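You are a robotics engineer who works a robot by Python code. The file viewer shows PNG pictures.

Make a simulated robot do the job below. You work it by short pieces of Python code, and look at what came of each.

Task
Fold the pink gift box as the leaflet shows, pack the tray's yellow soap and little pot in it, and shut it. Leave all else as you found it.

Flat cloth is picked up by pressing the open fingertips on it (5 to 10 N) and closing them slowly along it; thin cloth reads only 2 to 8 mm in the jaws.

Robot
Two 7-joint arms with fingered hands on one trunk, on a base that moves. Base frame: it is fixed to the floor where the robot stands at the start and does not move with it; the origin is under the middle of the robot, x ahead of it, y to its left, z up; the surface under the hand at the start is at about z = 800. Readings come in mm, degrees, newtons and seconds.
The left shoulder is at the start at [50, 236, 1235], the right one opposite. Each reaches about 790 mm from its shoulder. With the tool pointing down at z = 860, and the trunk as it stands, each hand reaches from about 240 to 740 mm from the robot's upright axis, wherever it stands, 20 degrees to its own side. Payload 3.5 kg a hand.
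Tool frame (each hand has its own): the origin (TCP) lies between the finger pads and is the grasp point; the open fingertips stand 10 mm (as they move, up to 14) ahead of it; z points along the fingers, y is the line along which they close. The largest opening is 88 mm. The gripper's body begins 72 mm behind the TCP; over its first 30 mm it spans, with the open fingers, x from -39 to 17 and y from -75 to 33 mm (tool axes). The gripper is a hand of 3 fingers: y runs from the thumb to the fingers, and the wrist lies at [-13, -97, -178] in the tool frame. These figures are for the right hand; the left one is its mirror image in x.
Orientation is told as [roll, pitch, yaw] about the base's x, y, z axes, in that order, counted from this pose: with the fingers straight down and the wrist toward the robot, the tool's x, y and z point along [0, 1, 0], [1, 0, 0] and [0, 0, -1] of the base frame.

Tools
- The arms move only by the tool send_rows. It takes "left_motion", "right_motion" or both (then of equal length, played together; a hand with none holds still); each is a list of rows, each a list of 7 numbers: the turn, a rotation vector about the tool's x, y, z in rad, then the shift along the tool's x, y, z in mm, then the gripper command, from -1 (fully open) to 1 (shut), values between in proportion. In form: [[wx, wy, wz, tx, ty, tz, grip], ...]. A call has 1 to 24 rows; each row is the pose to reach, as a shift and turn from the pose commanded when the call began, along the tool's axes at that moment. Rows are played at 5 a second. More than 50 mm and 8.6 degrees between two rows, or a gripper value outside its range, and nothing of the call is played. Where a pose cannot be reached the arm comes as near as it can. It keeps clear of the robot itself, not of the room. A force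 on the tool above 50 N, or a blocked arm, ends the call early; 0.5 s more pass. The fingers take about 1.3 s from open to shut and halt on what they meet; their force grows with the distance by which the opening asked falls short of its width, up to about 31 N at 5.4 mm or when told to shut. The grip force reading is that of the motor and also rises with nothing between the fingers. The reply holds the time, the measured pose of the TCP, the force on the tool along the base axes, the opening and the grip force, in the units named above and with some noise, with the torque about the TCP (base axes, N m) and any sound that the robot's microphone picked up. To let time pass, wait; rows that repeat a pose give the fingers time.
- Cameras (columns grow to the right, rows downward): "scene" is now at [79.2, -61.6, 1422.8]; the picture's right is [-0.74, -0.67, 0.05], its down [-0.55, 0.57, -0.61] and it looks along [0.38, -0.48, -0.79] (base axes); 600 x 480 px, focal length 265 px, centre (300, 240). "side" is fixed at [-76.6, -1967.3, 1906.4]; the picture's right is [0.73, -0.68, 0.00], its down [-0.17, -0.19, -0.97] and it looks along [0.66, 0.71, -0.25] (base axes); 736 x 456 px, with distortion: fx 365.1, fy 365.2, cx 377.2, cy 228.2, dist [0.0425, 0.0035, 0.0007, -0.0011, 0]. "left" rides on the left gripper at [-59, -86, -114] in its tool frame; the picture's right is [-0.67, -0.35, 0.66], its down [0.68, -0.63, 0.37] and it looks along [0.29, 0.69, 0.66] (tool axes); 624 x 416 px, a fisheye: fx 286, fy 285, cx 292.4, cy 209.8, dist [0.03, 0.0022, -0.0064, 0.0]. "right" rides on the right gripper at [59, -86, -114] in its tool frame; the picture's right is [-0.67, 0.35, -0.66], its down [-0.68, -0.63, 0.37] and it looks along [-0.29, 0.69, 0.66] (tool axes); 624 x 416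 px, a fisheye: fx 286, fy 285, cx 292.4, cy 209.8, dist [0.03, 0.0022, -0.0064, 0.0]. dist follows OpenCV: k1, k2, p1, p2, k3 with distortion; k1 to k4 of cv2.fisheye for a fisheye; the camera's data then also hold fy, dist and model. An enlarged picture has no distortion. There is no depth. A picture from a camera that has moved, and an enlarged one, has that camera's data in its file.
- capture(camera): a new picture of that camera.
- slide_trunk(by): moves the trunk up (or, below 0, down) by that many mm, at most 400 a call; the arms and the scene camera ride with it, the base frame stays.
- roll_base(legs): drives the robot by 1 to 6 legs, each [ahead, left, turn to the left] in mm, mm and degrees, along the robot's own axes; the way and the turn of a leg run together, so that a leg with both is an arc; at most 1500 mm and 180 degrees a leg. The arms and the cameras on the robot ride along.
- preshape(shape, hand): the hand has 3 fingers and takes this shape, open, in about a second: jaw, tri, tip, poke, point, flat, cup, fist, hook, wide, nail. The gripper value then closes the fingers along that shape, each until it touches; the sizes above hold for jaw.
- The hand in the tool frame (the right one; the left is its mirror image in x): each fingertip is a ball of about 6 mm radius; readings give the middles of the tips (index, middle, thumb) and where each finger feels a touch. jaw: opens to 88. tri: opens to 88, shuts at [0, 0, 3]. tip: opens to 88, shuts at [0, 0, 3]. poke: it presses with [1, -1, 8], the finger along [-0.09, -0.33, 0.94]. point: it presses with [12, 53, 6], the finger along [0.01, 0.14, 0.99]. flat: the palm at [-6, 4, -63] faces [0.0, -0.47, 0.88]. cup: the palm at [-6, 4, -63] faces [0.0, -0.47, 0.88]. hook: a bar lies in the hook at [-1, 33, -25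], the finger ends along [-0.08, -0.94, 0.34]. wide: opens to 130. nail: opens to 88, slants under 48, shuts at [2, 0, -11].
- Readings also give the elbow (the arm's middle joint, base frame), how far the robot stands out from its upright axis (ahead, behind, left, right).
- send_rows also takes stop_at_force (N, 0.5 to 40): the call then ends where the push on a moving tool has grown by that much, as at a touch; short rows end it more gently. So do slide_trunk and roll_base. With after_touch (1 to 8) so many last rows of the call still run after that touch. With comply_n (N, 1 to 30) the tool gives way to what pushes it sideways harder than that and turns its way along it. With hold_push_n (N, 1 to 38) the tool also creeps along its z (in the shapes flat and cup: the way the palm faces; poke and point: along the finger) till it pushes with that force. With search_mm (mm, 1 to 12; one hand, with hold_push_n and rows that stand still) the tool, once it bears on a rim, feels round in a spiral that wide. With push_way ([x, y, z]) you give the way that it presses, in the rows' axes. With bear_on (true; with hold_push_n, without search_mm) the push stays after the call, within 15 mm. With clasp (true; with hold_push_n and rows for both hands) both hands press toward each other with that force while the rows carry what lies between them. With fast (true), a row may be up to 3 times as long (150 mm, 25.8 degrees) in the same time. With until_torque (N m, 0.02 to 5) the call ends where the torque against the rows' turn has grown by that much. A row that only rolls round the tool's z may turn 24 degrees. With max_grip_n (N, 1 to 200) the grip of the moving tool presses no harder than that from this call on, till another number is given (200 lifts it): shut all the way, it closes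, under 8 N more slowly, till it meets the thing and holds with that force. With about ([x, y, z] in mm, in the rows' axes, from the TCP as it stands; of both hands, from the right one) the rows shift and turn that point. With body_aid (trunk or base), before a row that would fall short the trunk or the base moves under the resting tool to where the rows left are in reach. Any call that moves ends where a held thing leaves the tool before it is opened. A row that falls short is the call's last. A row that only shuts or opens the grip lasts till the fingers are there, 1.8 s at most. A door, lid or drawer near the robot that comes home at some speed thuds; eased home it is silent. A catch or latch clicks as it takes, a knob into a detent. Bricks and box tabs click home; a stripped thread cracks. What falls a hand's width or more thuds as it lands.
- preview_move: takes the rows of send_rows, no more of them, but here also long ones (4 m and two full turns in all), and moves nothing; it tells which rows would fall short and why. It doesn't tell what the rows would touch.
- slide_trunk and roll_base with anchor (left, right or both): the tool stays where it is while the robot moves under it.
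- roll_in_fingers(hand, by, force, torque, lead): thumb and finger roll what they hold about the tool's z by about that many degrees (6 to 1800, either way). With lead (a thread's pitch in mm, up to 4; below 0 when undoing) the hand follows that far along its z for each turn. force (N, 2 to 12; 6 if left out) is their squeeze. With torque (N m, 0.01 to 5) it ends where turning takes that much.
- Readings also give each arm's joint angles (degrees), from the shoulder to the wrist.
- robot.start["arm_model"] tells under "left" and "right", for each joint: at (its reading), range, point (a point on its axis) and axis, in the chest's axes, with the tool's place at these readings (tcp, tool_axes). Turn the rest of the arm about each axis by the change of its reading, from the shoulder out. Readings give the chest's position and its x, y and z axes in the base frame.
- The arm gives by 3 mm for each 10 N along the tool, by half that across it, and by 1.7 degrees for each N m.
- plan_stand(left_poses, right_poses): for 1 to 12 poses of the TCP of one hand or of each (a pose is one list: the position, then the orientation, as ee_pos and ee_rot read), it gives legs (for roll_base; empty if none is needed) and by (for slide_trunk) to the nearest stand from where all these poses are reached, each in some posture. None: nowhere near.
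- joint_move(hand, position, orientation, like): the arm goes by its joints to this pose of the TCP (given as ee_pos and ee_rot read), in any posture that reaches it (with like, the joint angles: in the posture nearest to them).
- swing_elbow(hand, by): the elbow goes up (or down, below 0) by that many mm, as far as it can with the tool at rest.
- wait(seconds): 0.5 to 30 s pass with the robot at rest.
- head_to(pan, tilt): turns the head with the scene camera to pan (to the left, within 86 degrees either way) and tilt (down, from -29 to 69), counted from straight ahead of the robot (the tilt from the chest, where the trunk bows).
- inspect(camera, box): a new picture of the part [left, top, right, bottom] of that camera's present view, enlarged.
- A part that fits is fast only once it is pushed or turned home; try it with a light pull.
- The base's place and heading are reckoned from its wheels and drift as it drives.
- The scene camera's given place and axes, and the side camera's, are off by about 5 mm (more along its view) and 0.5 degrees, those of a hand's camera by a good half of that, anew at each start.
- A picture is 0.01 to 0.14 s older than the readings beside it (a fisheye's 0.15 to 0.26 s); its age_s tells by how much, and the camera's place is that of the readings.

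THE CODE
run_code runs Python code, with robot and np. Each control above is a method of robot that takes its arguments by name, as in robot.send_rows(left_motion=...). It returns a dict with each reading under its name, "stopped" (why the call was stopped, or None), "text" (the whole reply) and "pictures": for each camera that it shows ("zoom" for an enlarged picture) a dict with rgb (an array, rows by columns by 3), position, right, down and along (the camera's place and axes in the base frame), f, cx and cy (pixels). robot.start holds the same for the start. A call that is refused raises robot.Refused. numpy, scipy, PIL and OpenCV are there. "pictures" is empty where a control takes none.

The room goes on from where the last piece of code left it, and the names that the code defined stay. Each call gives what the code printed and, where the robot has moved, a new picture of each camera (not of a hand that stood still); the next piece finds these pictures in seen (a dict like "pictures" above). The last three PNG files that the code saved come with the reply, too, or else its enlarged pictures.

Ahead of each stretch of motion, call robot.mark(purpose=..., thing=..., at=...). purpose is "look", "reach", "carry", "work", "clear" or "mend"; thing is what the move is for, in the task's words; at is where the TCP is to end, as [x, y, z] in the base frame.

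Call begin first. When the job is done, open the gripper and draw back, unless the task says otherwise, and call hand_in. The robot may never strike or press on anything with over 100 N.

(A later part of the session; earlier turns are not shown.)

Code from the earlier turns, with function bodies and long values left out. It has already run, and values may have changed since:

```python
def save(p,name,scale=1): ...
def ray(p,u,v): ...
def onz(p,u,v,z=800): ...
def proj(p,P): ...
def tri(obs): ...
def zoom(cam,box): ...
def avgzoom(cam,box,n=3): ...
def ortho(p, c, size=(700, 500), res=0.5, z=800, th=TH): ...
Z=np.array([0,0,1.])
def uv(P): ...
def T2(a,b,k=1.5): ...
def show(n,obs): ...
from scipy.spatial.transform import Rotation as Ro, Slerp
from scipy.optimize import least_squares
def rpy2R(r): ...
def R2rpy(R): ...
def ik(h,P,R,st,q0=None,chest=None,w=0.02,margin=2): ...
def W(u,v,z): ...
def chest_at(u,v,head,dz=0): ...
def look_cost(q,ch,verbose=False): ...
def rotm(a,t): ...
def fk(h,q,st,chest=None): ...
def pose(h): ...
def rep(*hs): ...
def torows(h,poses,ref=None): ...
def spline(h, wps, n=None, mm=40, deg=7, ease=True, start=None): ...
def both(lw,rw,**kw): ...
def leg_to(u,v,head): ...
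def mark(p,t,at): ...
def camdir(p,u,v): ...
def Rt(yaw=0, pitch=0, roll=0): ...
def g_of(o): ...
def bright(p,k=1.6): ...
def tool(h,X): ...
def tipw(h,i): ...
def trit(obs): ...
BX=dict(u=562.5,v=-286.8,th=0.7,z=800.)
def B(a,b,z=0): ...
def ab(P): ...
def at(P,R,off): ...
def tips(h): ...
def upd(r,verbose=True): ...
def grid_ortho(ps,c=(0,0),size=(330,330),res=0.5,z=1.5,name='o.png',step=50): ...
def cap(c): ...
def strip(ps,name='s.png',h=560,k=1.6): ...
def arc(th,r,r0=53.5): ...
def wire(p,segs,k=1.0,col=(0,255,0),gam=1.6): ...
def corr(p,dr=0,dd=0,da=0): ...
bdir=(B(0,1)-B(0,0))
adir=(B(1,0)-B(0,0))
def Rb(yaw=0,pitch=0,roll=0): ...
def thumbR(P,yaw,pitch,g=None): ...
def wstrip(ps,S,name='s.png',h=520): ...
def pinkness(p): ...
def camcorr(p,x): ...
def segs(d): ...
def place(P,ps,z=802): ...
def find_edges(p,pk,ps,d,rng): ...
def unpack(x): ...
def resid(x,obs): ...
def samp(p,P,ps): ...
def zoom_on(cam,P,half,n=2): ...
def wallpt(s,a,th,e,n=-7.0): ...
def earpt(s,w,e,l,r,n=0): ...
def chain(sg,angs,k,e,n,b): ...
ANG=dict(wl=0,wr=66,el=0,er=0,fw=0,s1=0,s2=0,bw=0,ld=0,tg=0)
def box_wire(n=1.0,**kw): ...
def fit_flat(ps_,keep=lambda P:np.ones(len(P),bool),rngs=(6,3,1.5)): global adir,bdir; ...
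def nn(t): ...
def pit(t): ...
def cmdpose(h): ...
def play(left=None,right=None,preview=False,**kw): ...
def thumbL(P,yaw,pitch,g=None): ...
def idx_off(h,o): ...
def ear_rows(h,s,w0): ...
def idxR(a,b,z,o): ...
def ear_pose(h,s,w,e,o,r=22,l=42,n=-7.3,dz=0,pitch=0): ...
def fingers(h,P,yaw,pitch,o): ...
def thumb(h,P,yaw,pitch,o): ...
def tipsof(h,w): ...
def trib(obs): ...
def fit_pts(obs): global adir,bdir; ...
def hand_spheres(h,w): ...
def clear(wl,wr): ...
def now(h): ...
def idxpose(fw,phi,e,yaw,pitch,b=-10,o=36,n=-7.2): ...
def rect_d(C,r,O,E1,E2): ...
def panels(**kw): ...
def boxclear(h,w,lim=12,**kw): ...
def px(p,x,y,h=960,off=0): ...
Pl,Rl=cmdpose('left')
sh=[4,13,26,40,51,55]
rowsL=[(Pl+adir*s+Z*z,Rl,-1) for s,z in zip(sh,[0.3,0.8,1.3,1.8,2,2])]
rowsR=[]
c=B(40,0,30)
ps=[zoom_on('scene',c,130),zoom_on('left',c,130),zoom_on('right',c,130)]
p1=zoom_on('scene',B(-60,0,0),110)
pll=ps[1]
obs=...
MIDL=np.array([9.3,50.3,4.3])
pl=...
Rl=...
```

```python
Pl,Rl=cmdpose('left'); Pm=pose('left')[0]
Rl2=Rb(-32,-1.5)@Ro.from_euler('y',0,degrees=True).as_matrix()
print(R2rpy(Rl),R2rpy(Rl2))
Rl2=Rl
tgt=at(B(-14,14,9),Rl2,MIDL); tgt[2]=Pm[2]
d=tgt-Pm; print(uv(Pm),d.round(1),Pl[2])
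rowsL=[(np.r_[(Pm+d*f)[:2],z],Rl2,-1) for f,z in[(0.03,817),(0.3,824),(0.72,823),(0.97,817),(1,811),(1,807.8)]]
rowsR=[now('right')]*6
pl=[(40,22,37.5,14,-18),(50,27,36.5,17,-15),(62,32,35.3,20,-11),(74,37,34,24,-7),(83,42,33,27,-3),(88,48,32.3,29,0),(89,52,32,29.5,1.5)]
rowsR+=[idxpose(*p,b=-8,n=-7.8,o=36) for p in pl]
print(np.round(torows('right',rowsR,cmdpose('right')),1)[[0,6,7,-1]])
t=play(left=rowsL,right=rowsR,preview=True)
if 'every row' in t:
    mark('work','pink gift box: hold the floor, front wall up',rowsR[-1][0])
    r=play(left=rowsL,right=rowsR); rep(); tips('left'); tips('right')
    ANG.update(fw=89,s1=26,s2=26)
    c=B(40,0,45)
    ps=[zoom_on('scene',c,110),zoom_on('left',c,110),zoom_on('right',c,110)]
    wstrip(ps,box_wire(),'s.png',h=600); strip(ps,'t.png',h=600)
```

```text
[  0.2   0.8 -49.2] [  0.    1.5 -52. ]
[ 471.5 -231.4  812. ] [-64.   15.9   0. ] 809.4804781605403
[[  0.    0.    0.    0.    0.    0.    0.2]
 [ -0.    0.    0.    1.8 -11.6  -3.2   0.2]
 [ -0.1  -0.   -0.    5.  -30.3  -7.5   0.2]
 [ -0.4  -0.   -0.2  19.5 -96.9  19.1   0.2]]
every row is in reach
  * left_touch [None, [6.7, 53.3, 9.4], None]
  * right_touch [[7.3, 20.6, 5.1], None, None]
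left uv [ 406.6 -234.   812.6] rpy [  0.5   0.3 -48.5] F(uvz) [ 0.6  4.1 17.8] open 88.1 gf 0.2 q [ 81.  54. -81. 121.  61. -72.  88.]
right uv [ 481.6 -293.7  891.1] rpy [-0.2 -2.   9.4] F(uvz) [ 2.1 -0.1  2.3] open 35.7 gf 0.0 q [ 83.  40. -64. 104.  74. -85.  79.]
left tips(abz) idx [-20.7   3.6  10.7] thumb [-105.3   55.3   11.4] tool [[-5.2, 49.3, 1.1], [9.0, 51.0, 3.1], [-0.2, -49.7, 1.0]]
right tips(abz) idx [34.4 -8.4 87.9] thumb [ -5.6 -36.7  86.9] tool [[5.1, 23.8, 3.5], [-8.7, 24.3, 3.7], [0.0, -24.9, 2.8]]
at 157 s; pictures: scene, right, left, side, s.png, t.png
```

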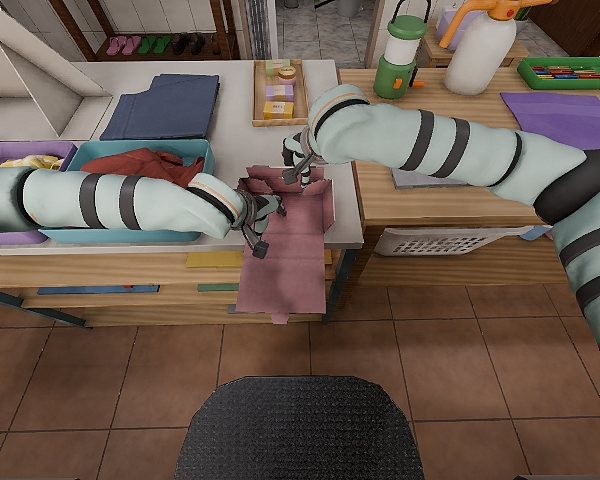

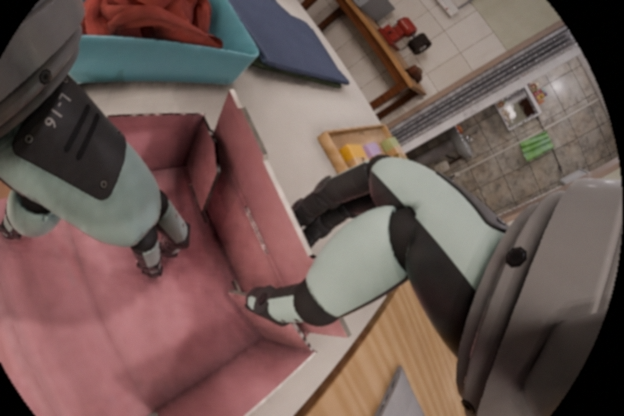

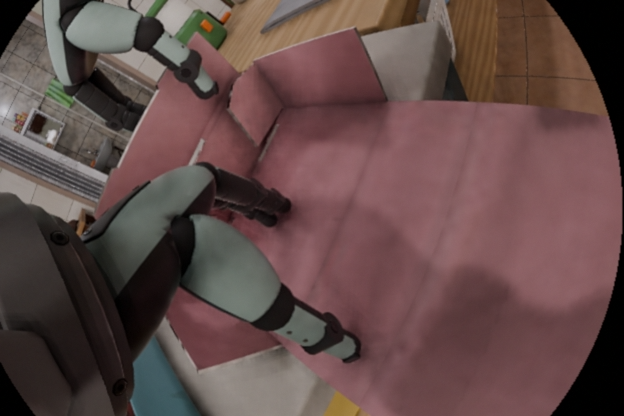

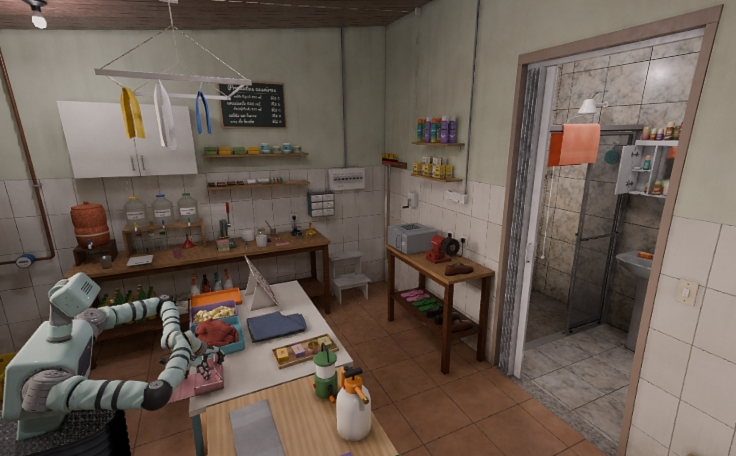

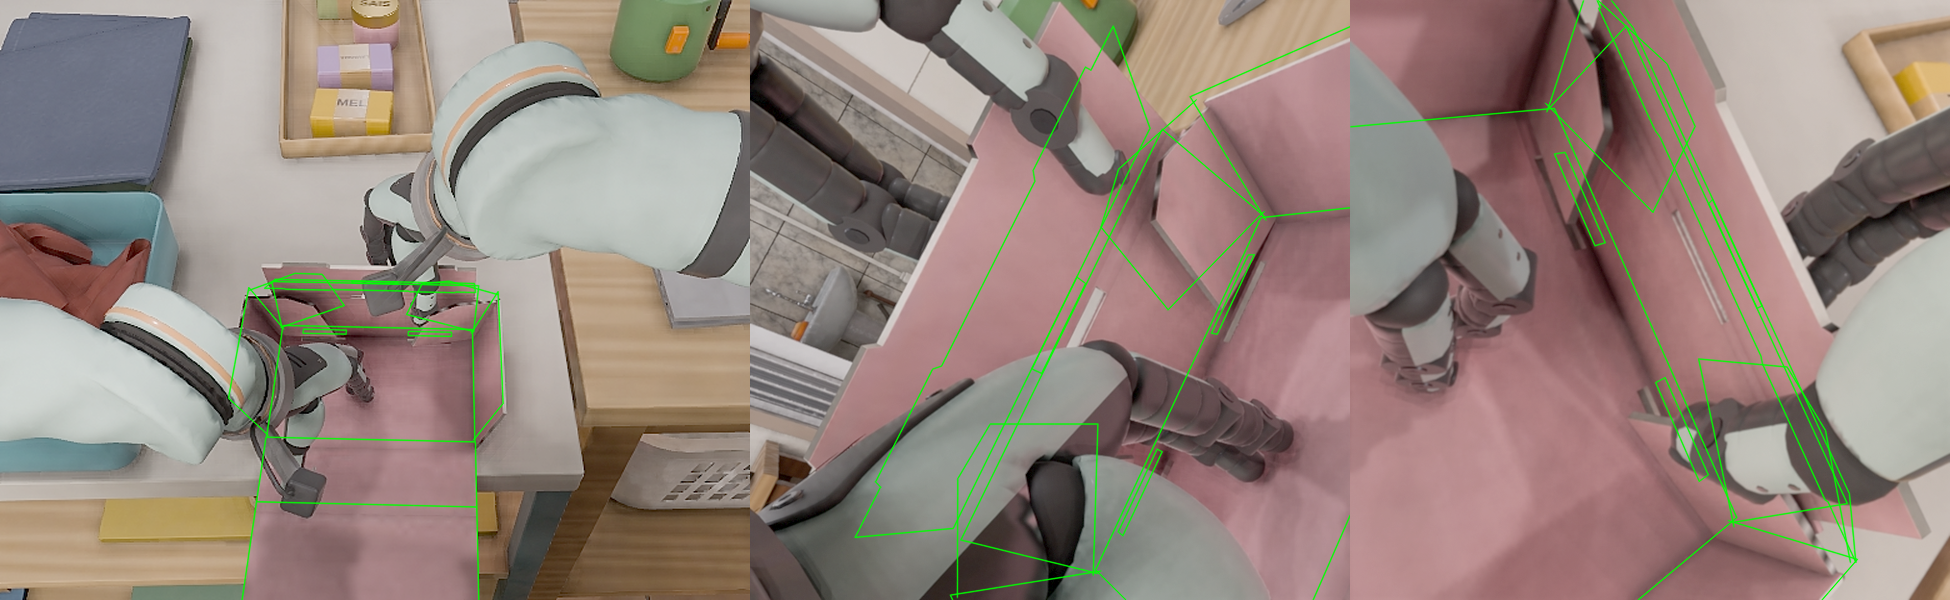

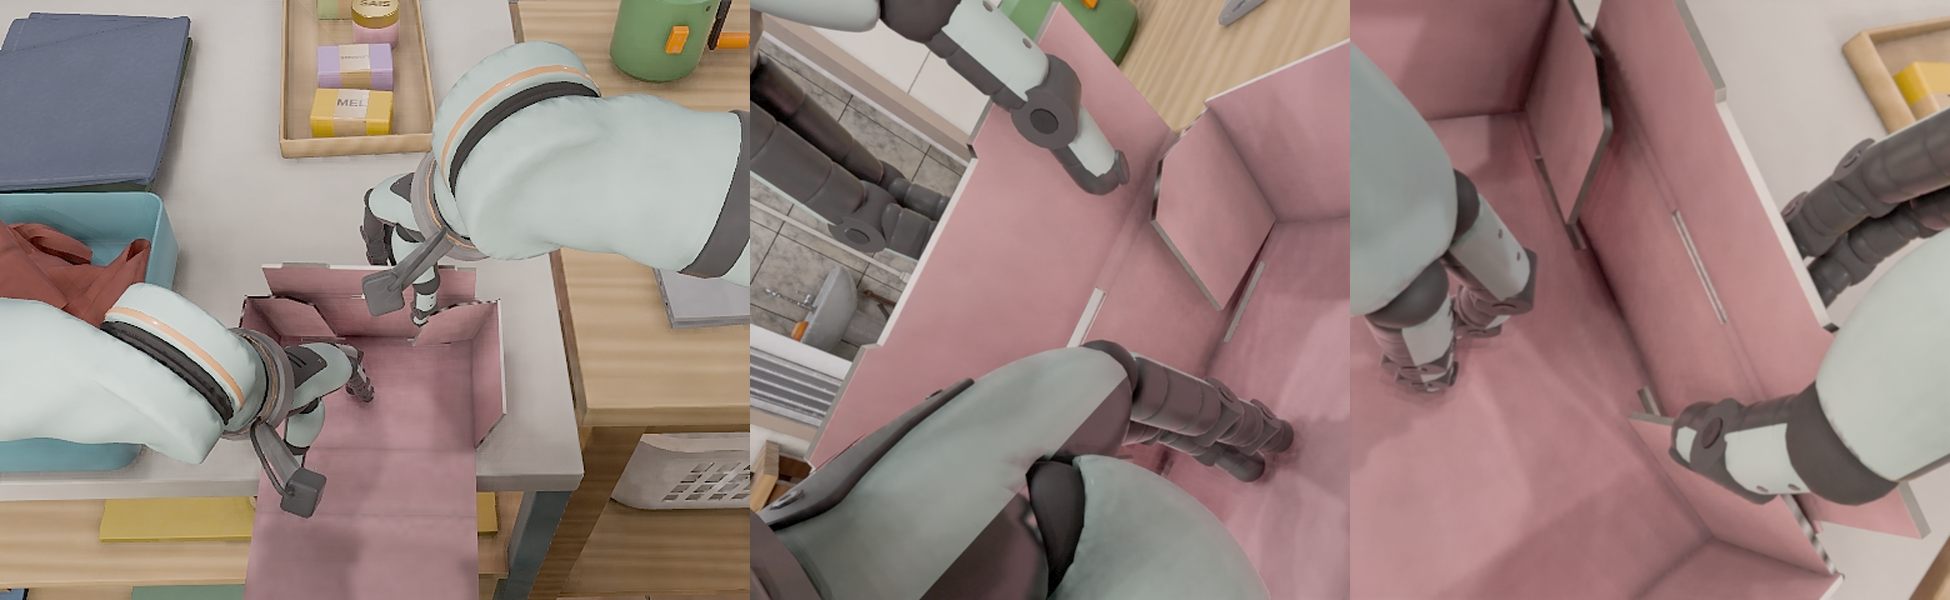

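```python
pA=zoom_on('scene',B(-30,0,20),95); pB=zoom_on('left',B(30,-25,45),95); pC=zoom_on('right',B(30,10,45),105)
strip([pA],'a.png',h=960); strip([pB,pC],'b.png',h=960)
```

```text
at 157 s; pictures: a.png, b.png
```

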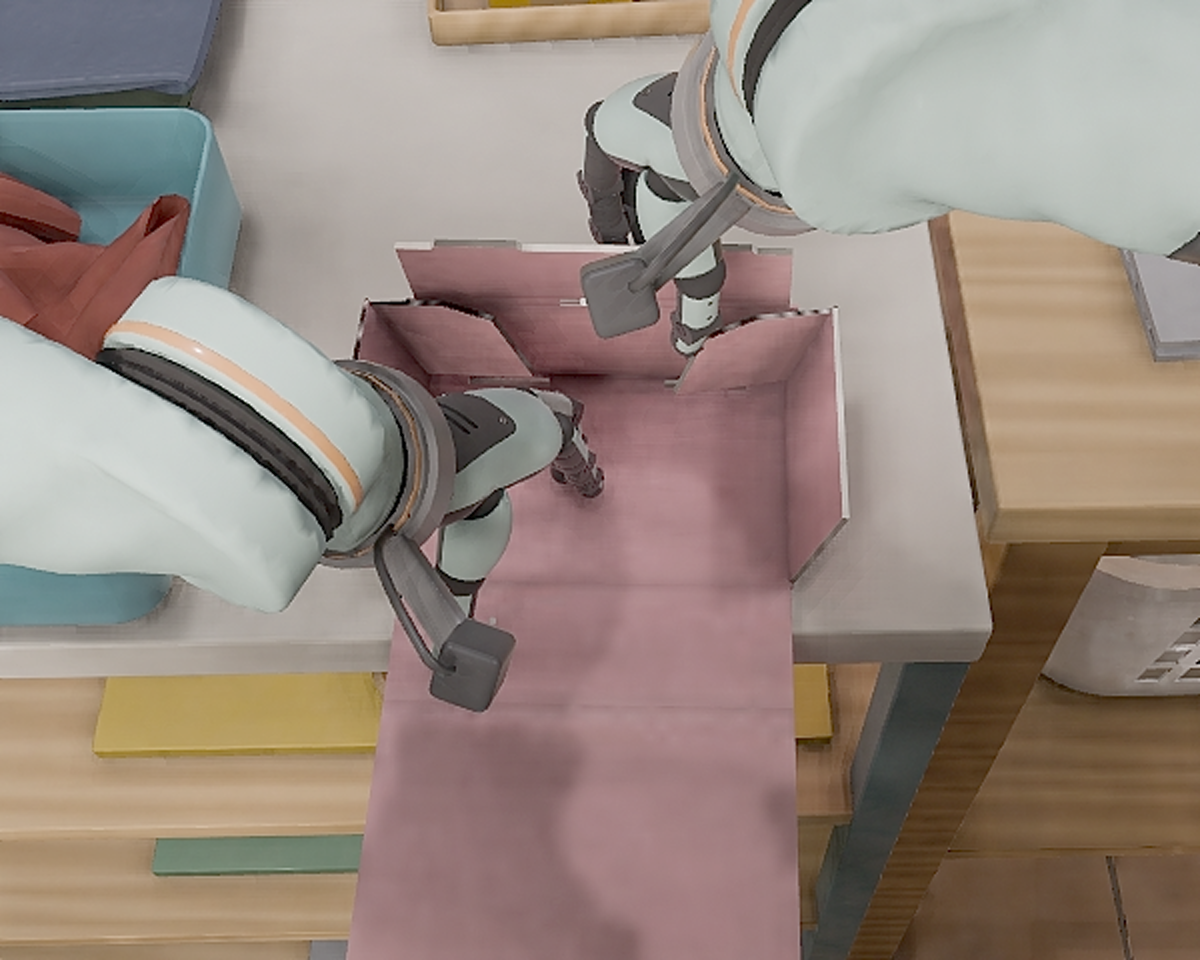

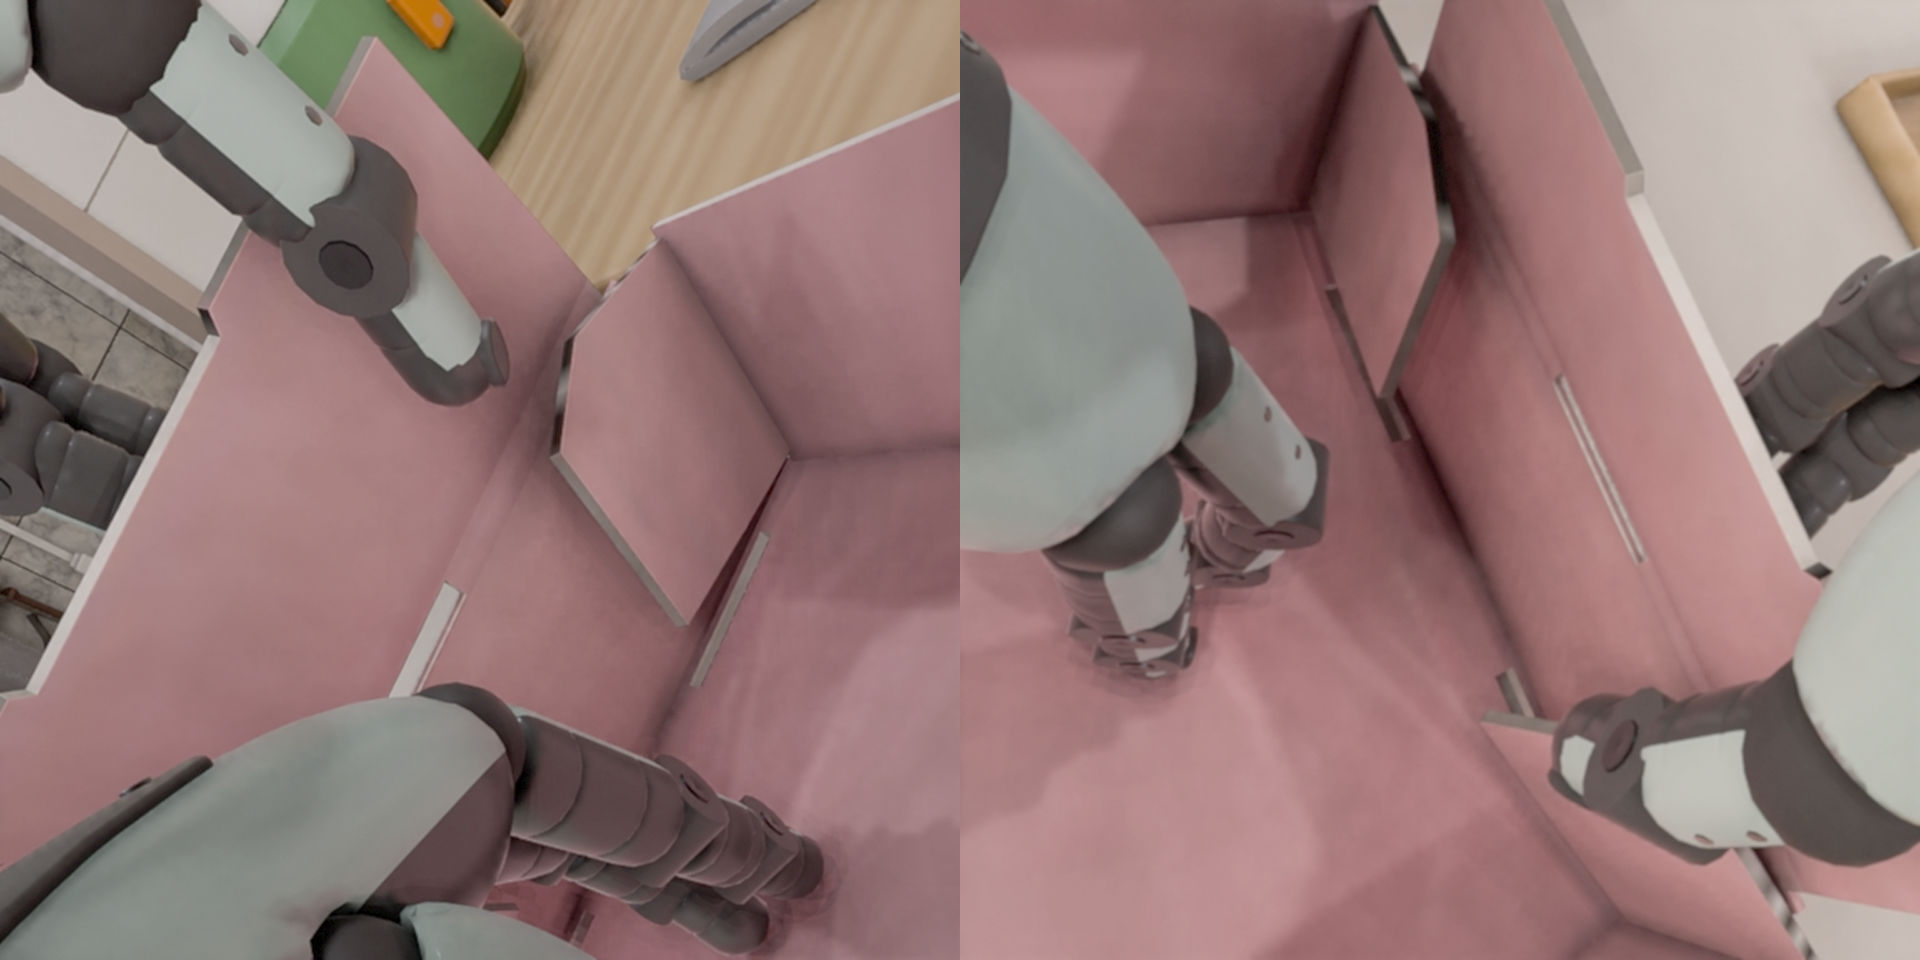

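```python
def FF(): return [ANG['fw'],ANG['s1'],ANG['s2']]
def KK(): return [ANG['bw'],ANG['ld'],ANG['tg']]
def mp(k,*q):
    if k=='B': return B(*q)
    if k=='F': return chain(1,FF(),*q)       # k,e,n,b
    if k=='K': return chain(-1,KK(),*q)
    s=1 if k[1]=='l' else -1
    if k[0]=='w': return wallpt(s,q[0],ANG['w'+k[1]],q[1],q[2])     # a,r,n
    return earpt(s,ANG['w'+k[1]],ANG['e'+k[1]],*q)                 # l,r,n
def fit_all(obs,keys,pose_=True,prior=0.03):
    a0=np.array([ANG[k] for k in keys],float); b0=[BX['u'],BX['v'],BX['th']]
    def f(x):
        if pose_: BX.update(u=float(x[0]),v=float(x[1]),th=float(x[2]))
        ANG.update({k:float(v) for k,v in zip(keys,x[3:])})
        rr=[(proj(p,mp(*q))-np.array(x_))*np.linalg.norm(mp(*q)-p['position'])/p['f'] for p,x_,q in obs]
        return np.r_[np.concatenate(rr),(x[3:]-a0)*prior,(x[:3]-b0)*0.01]
    s=least_squares(f,np.r_[b0,a0],loss='soft_l1',f_scale=1.5); res=f(s.x)
    global adir,bdir; bdir=(B(0,1)-B(0,0)); adir=(B(1,0)-B(0,0))
    print('pose',np.round([BX['u'],BX['v'],BX['th']],1),{k:round(ANG[k],1) for k in keys}); print(np.linalg.norm(res[:2*len(obs)].reshape(-1,2),axis=1).round(1))
A_=lambda x,y:px(pA,x,y); B_=lambda x,y:px(pB,x,y); C_=lambda x,y:px(pC,x,y,960,960)
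obs=[(pA,A_(791,586),('B',-56.8,-81.3,2)),(pA,A_(795,709),('B',-113.4,-81.7,2)),(pA,A_(384,700),('B',-113.4,81.7,2)),
(pA,A_(845,517),('wr',-54.6,53.4,0)),(pA,A_(835,308),('wr',53,53.4,0)),(pA,A_(366,300),('wl',53,53.4,0)),
(pA,A_(397,245),('F',2,52,0,76)),(pA,A_(791,252),('F',2,52,0,-76)),(pA,A_(490,317),('el',60.7,41.5,0)),(pA,A_(531,375),('el',60.7,3.5,0)),(pA,A_(677,393),('er',60.7,3.5,0)),
(pB,B_(765,536),('B',50.4,-63.3,2)),(pB,B_(697,685),('B',50.4,-26.5,2)),(pB,B_(656,228),('wr',53,53.4,0)),(pB,B_(680,625),('er',60.7,3.5,0)),(pB,B_(556,456),('er',60.7,41.5,0)),(pB,B_(569,342),('er',42,51.4,0)),
(pB,B_(369,38),('F',2,52,0,-76)),(pB,B_(212,336),('F',2,52,0,-27.5)),(pB,B_(32,691),('F',2,52,0,27.5)),(pB,B_(453,588),('F',1,3,0,-18)),
(pC,C_(1331,290),('B',50.4,63.3,2)),(pC,C_(1402,439),('B',50.4,26.5,2)),(pC,C_(1505,674),('B',50.4,-26.5,2)),(pC,C_(1386,398),('el',60.7,3.5,0)),(pC,C_(1446,238),('el',60.7,41.5,0)),(pC,C_(1484,718),('er',60.7,3.5,0)),
(pC,C_(1636,195),('F',2,52,0,27.5)),(pC,C_(1807,565),('F',2,52,0,-27.5)),(pC,C_(1560,378),('F',1,3,0,18)),(pC,C_(1641,560),('F',1,3,0,-18))]
ANG.update(fw=88,s1=20,s2=20,el=110,er=110)
fit_all(obs,['fw','s1','s2','wl','wr','el','er'])
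tips('left');tips('right')
wstrip([pB,pC],box_wire(0),'b.png',h=960)
```

```text
pose [ 458.3 -267.7   -2.3] {'fw': 93.2, 's1': 81.4, 's2': -67.1, 'wl': 67.0, 'wr': 71.9, 'el': 108.0, 'er': 114.0}
[0.7 0.5 0.8 1.  1.6 1.1 0.6 0.6 0.7 1.8 3.  3.4 2.4 4.7 1.1 2.3 2.7 0.8 1.3 1.  1.7 1.7 0.7 0.9 0.7 0.3 2.3 0.7 0.3 0.6 0.3]
left tips(abz) idx [-12.4   3.3  10.7] thumb [-96.7  55.4  11.4] tool [[-5.2, 49.3, 1.1], [9.0, 51.0, 3.1], [-0.2, -49.7, 1.0]]
right tips(abz) idx [42.7 -9.  87.9] thumb [  2.6 -37.1  86.9] tool [[5.1, 23.8, 3.5], [-8.7, 24.3, 3.7], [0.0, -24.9, 2.8]]
at 157 s; pictures: b.png
```

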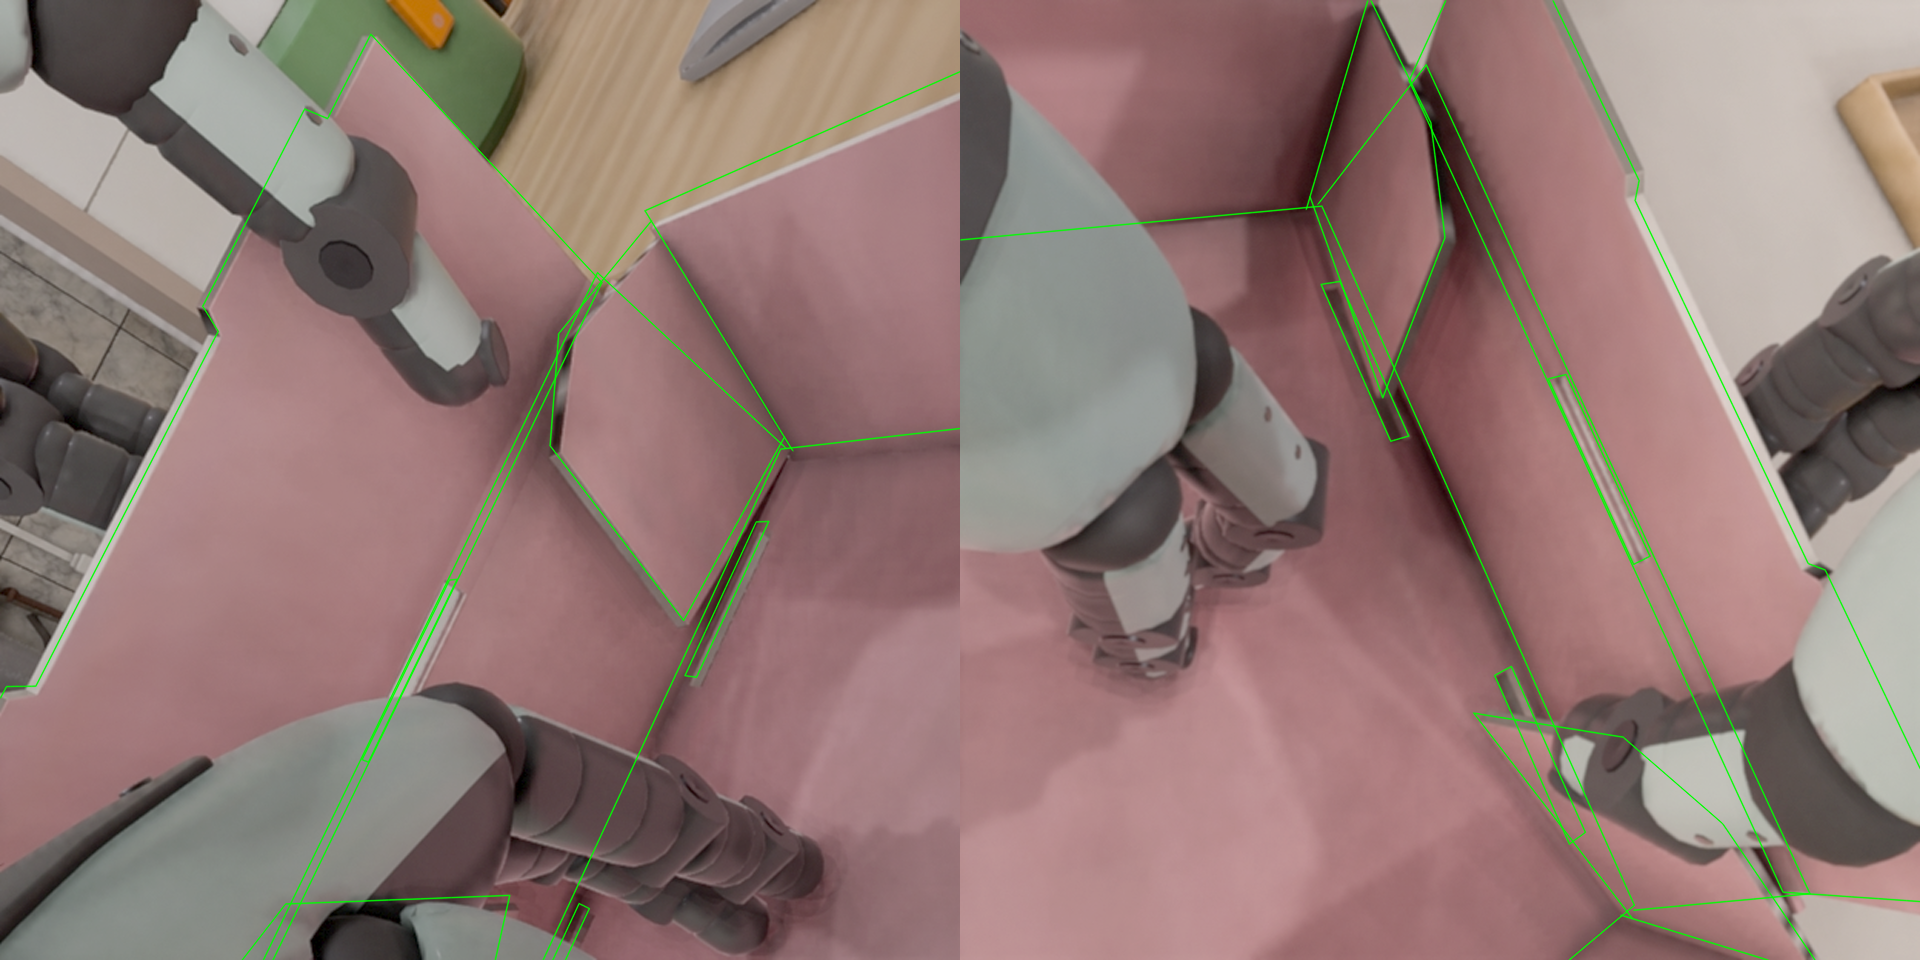

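```python
print('slot end',trib([(pB,*B_(453,588)),(pC,*C_(1641,560))]))
print('notch R',trib([(pB,*B_(212,336)),(pC,*C_(1807,565))]))
print('notch L',trib([(pB,*B_(32,691)),(pC,*C_(1636,195)),(pA,*A_(519,246))]))
print('corner R',trib([(pB,*B_(369,38)),(pA,*A_(791,252))]))
print('floor slot R',trib([(pB,*B_(697,685)),(pC,*C_(1505,674))]))
print('ear R low',trib([(pB,*B_(680,625)),(pC,*C_(1484,718)),(pA,*A_(677,393))]))
print('ear L tip',trib([(pC,*C_(1446,238)),(pA,*A_(490,317))]),trib([(pC,*C_(1386,398)),(pA,*A_(531,375))]))
for s_ in (15,20,25): print(s_,ab(chain(1,[92,s_,s_],1,3,0,0)).round(1),ab(chain(1,[92,s_,s_],2,52,0,0)).round(1))
```

```text
slot end (array([ 51.4, -17.5,  53.5]), [0.6, 0.6])
notch R (array([ 31.5, -27. , 104.9]), [0.6, 0.6])
notch L (array([ 32.1,  28.4, 104.7]), [0.0, 0.3, 0.4])
corner R (array([ 31.4, -75.6, 104.5]), [0.3, 0.3])
floor slot R (array([ 54.1, -27.1,  -2.9]), [0.6, 0.6])
ear R low (array([ 32. , -31.3,  18.7]), [1.8, 0.5, 1.4])
ear L tip (array([37.2, 45.6, 58.5]), [0.1, 0.1]) (array([43.5, 32.7, 14.3]), [0.3, 0.3])
15 [53.6 -0.  57.4] [ 25.1  -0.  104.4]
20 [53.3 -0.  57.3] [17.4 -0.  98.8]
25 [53.1 -0.  57.2] [10.7 -0.  91.9]
at 157 s; pictures: none, as the robot has not moved
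```

```python
def fit2(obs,keys,**kw):
    # 'phi' ties both strip creases
    global FF
    ANG['phi']=ANG.get('phi',ANG['s1']+ANG['s2'])
    old=FF; FF=lambda:[ANG['fw'],ANG['phi']/2,ANG['phi']/2]
    try: fit_all(obs,keys,**kw)
    finally: FF=old
    ANG['s1']=ANG['s2']=ANG['phi']/2
ANG.update(phi=20,fw=96)
o2=[o for o in obs if o[0] is not pB]+[(pA,A_(561,302),('F',1,3,0,18))]
fit2(o2,['fw','phi','wl','wr','el','er']); tips('right')
def loc(P):
    H=chain(1,FF(),2,0,0,0); t=np.radians(sum(FF())); d=ab(P)-ab(H); return round(d[0]*np.cos(t)+d[2]*np.sin(t),1),round(-d[0]*np.sin(t)+d[2]*np.cos(t),1)
print('e,n',loc(tipw('right',0)))
def idxpose(fw,phi,e,yaw,pitch,b=-9,o=36,n=-7.8,roll=0):
    R=Rb(yaw,pitch,roll); return (at(chain(1,[fw,phi/2,phi/2],2,e,n,b),R,[5.3,o/2+6,3.1]),R,g_of(o))
pl=[(95,30,29,30,3,-9,38),(95,44,29,30.5,5,-9,42),(95,59,29,31,8,-9,44),(94,74,29,31,11,-9,44),(93,88,29,31,14,-9,44),(92,99,29,30,16,-9,44),(92,103,29,30,17,-9,44)]
rowsR=[idxpose(*p) for p in pl]; wl=now('left')
for p,w in zip(pl,rowsR):
    kw=dict(fw=p[0],s1=p[1]/2,s2=p[1]/2,wl=80,wr=80,el=100,er=100)
    print(p,[t.round(0) for t in tipsof('right',w)],clear(wl,w),'R',boxclear('right',w,8,**kw),'L',boxclear('left',wl,8,**kw))
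print(np.round(torows('right',rowsR,cmdpose('right')),1))
t=play(right=rowsR,preview=True)
```

```text
pose [ 458.6 -268.4   -2.4] {'fw': 98.1, 'phi': 14.0, 'wl': 66.5, 'wr': 70.6, 'el': 108.7, 'er': 114.3}
[0.2 0.2 0.3 0.7 0.8 0.7 0.8 1.3 0.5 2.  1.7 1.2 0.4 0.1 0.6 0.5 0.9 0.4 1.  0.4 0.8 0.6]
right tips(abz) idx [42.4 -8.2 87.9] thumb [  2.4 -36.5  86.9] tool [[5.1, 23.8, 3.5], [-8.7, 24.3, 3.7], [0.0, -24.9, 2.8]]
e,n (np.float64(27.8), np.float64(-6.2))
(95, 30, 29, 30, 3, -9, 38) [array([ 42., -14.,  88.]), array([ -1., -39.,  87.])] (42, 19, 17) R {'inner': (-0.6, 24)} L {'floor': (-0.7, 24), 'back': (1.1, 17)}
(95, 44, 29, 30.5, 5, -9, 42) [array([ 34., -14.,  85.]), array([-12., -41.,  82.])] (37, 19, 17) R {'inner': (-0.6, 24)} L {'floor': (-0.7, 24), 'back': (1.1, 17)}
(95, 59, 29, 31, 8, -9, 44) [array([ 28., -14.,  79.]), array([-19., -42.,  73.])] (34, 19, 17) R {'inner': (-0.5, 24)} L {'floor': (-0.7, 24), 'back': (1.1, 17)}
(94, 74, 29, 31, 11, -9, 44) [array([ 24., -14.,  73.]), array([-23., -42.,  64.])] (32, 19, 17) R {'inner': (-0.5, 24)} L {'floor': (-0.7, 24), 'inner': (7.8, 26), 'tabL': (7.0, 26), 'back': (1.1, 17)}
(93, 88, 29, 31, 14, -9, 44) [array([ 22., -14.,  66.]), array([-24., -42.,  54.])] (30, 0, 0) R {'inner': (-0.6, 31)} L {'floor': (-0.7, 24), 'inner': (5.2, 26), 'tabL': (3.8, 26), 'back': (1.1, 17)}
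(92, 99, 29, 30, 16, -9, 44) [array([ 22., -14.,  60.]), array([-25., -41.,  47.])] (24, 0, 0) R {'inner': (-1.8, 31)} L {'floor': (-0.7, 24), 'inner': (0.7, 27), 'tabL': (2.4, 27), 'back': (1.1, 17)}
(92, 103, 29, 30, 17, -9, 44) [array([ 22., -14.,  58.]), array([-25., -41.,  43.])] (23, 0, 1) R {'inner': (-2.3, 31)} L {'floor': (-0.7, 24), 'inner': (0.4, 27), 'tabL': (2.2, 27), 'back': (1.1, 17)}
[[ -0.    0.   -0.    0.6  -4.5  -1.4   0.1]
 [ -0.1   0.   -0.    3.9 -12.9   3.1   0. ]
 [ -0.1   0.   -0.    6.8 -19.7  10.1   0. ]
 [ -0.2   0.   -0.    8.6 -23.1  17.8   0. ]
 [ -0.2   0.   -0.    9.6 -24.8  26.    0. ]
 [ -0.3   0.   -0.   10.2 -25.1  32.5   0. ]
 [ -0.3   0.   -0.   10.3 -25.2  35.2   0. ]]
every row is in reach
at 157 s; pictures: scene, side
```

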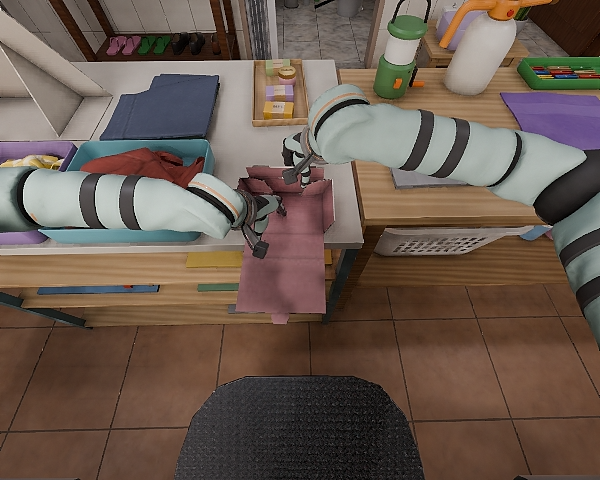

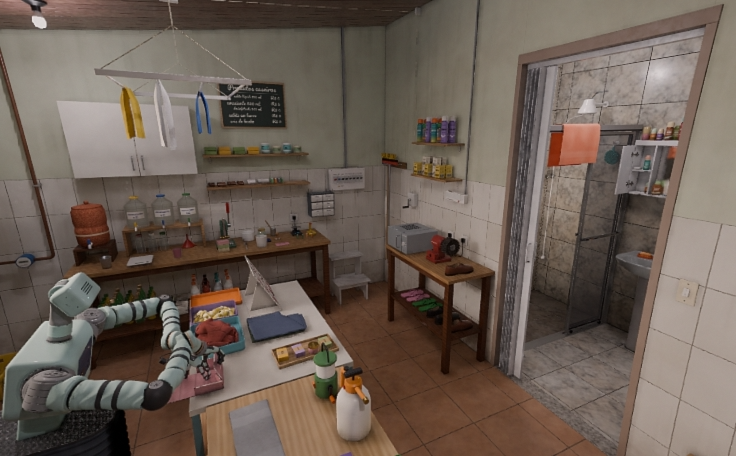

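```python
mark('work','pink gift box: roll the inner wall over',rowsR[4][0])
r=play(right=rowsR[:5]); rep(); tips('left'); tips('right')
ANG.update(fw=93,s1=44,s2=44,phi=88,wl=80,wr=82)
pA=zoom_on('scene',B(-10,0,20),85); pB=zoom_on('left',B(30,-25,45),105); pC=zoom_on('right',B(20,10,45),115)
wstrip([pA],box_wire(0),'a.png',h=960); strip([pA],'c.png',h=960); strip([pB,pC],'b.png',h=960)
```

```text
* left_touch [None, [7.5, 52.6, 8.9], None]
  * right_touch [[7.6, 29.1, 9.2], None, None]
left uv [ 406.7 -234.1  812.5] rpy [  0.3   0.2 -48.4] F(uvz) [ 3.6  3.  15.8] open 88.1 gf 0.0 q [ 81.  54. -81. 121.  61. -72.  88.]
right uv [ 456.5 -296.3  865.5] rpy [ -0.1 -14.8  10.8] F(uvz) [ 0.1 -0.5  6.5] open 44.1 gf 0.0 q [ 72.  43. -64. 116.  50. -80.  86.]
left tips(abz) idx [-12.5   3.9  10.7] thumb [-97.1  55.7  11.2] tool [[-5.2, 49.3, 1.1], [9.0, 51.0, 3.1], [-0.2, -49.7, 1.0]]
right tips(abz) idx [21.6 -8.2 68.9] thumb [-23.4 -40.4  54.4] tool [[5.5, 29.5, 3.8], [-8.8, 27.7, 2.8], [0.7, -27.5, 3.7]]
at 159 s; pictures: scene, right, side, a.png, c.png, b.png
```

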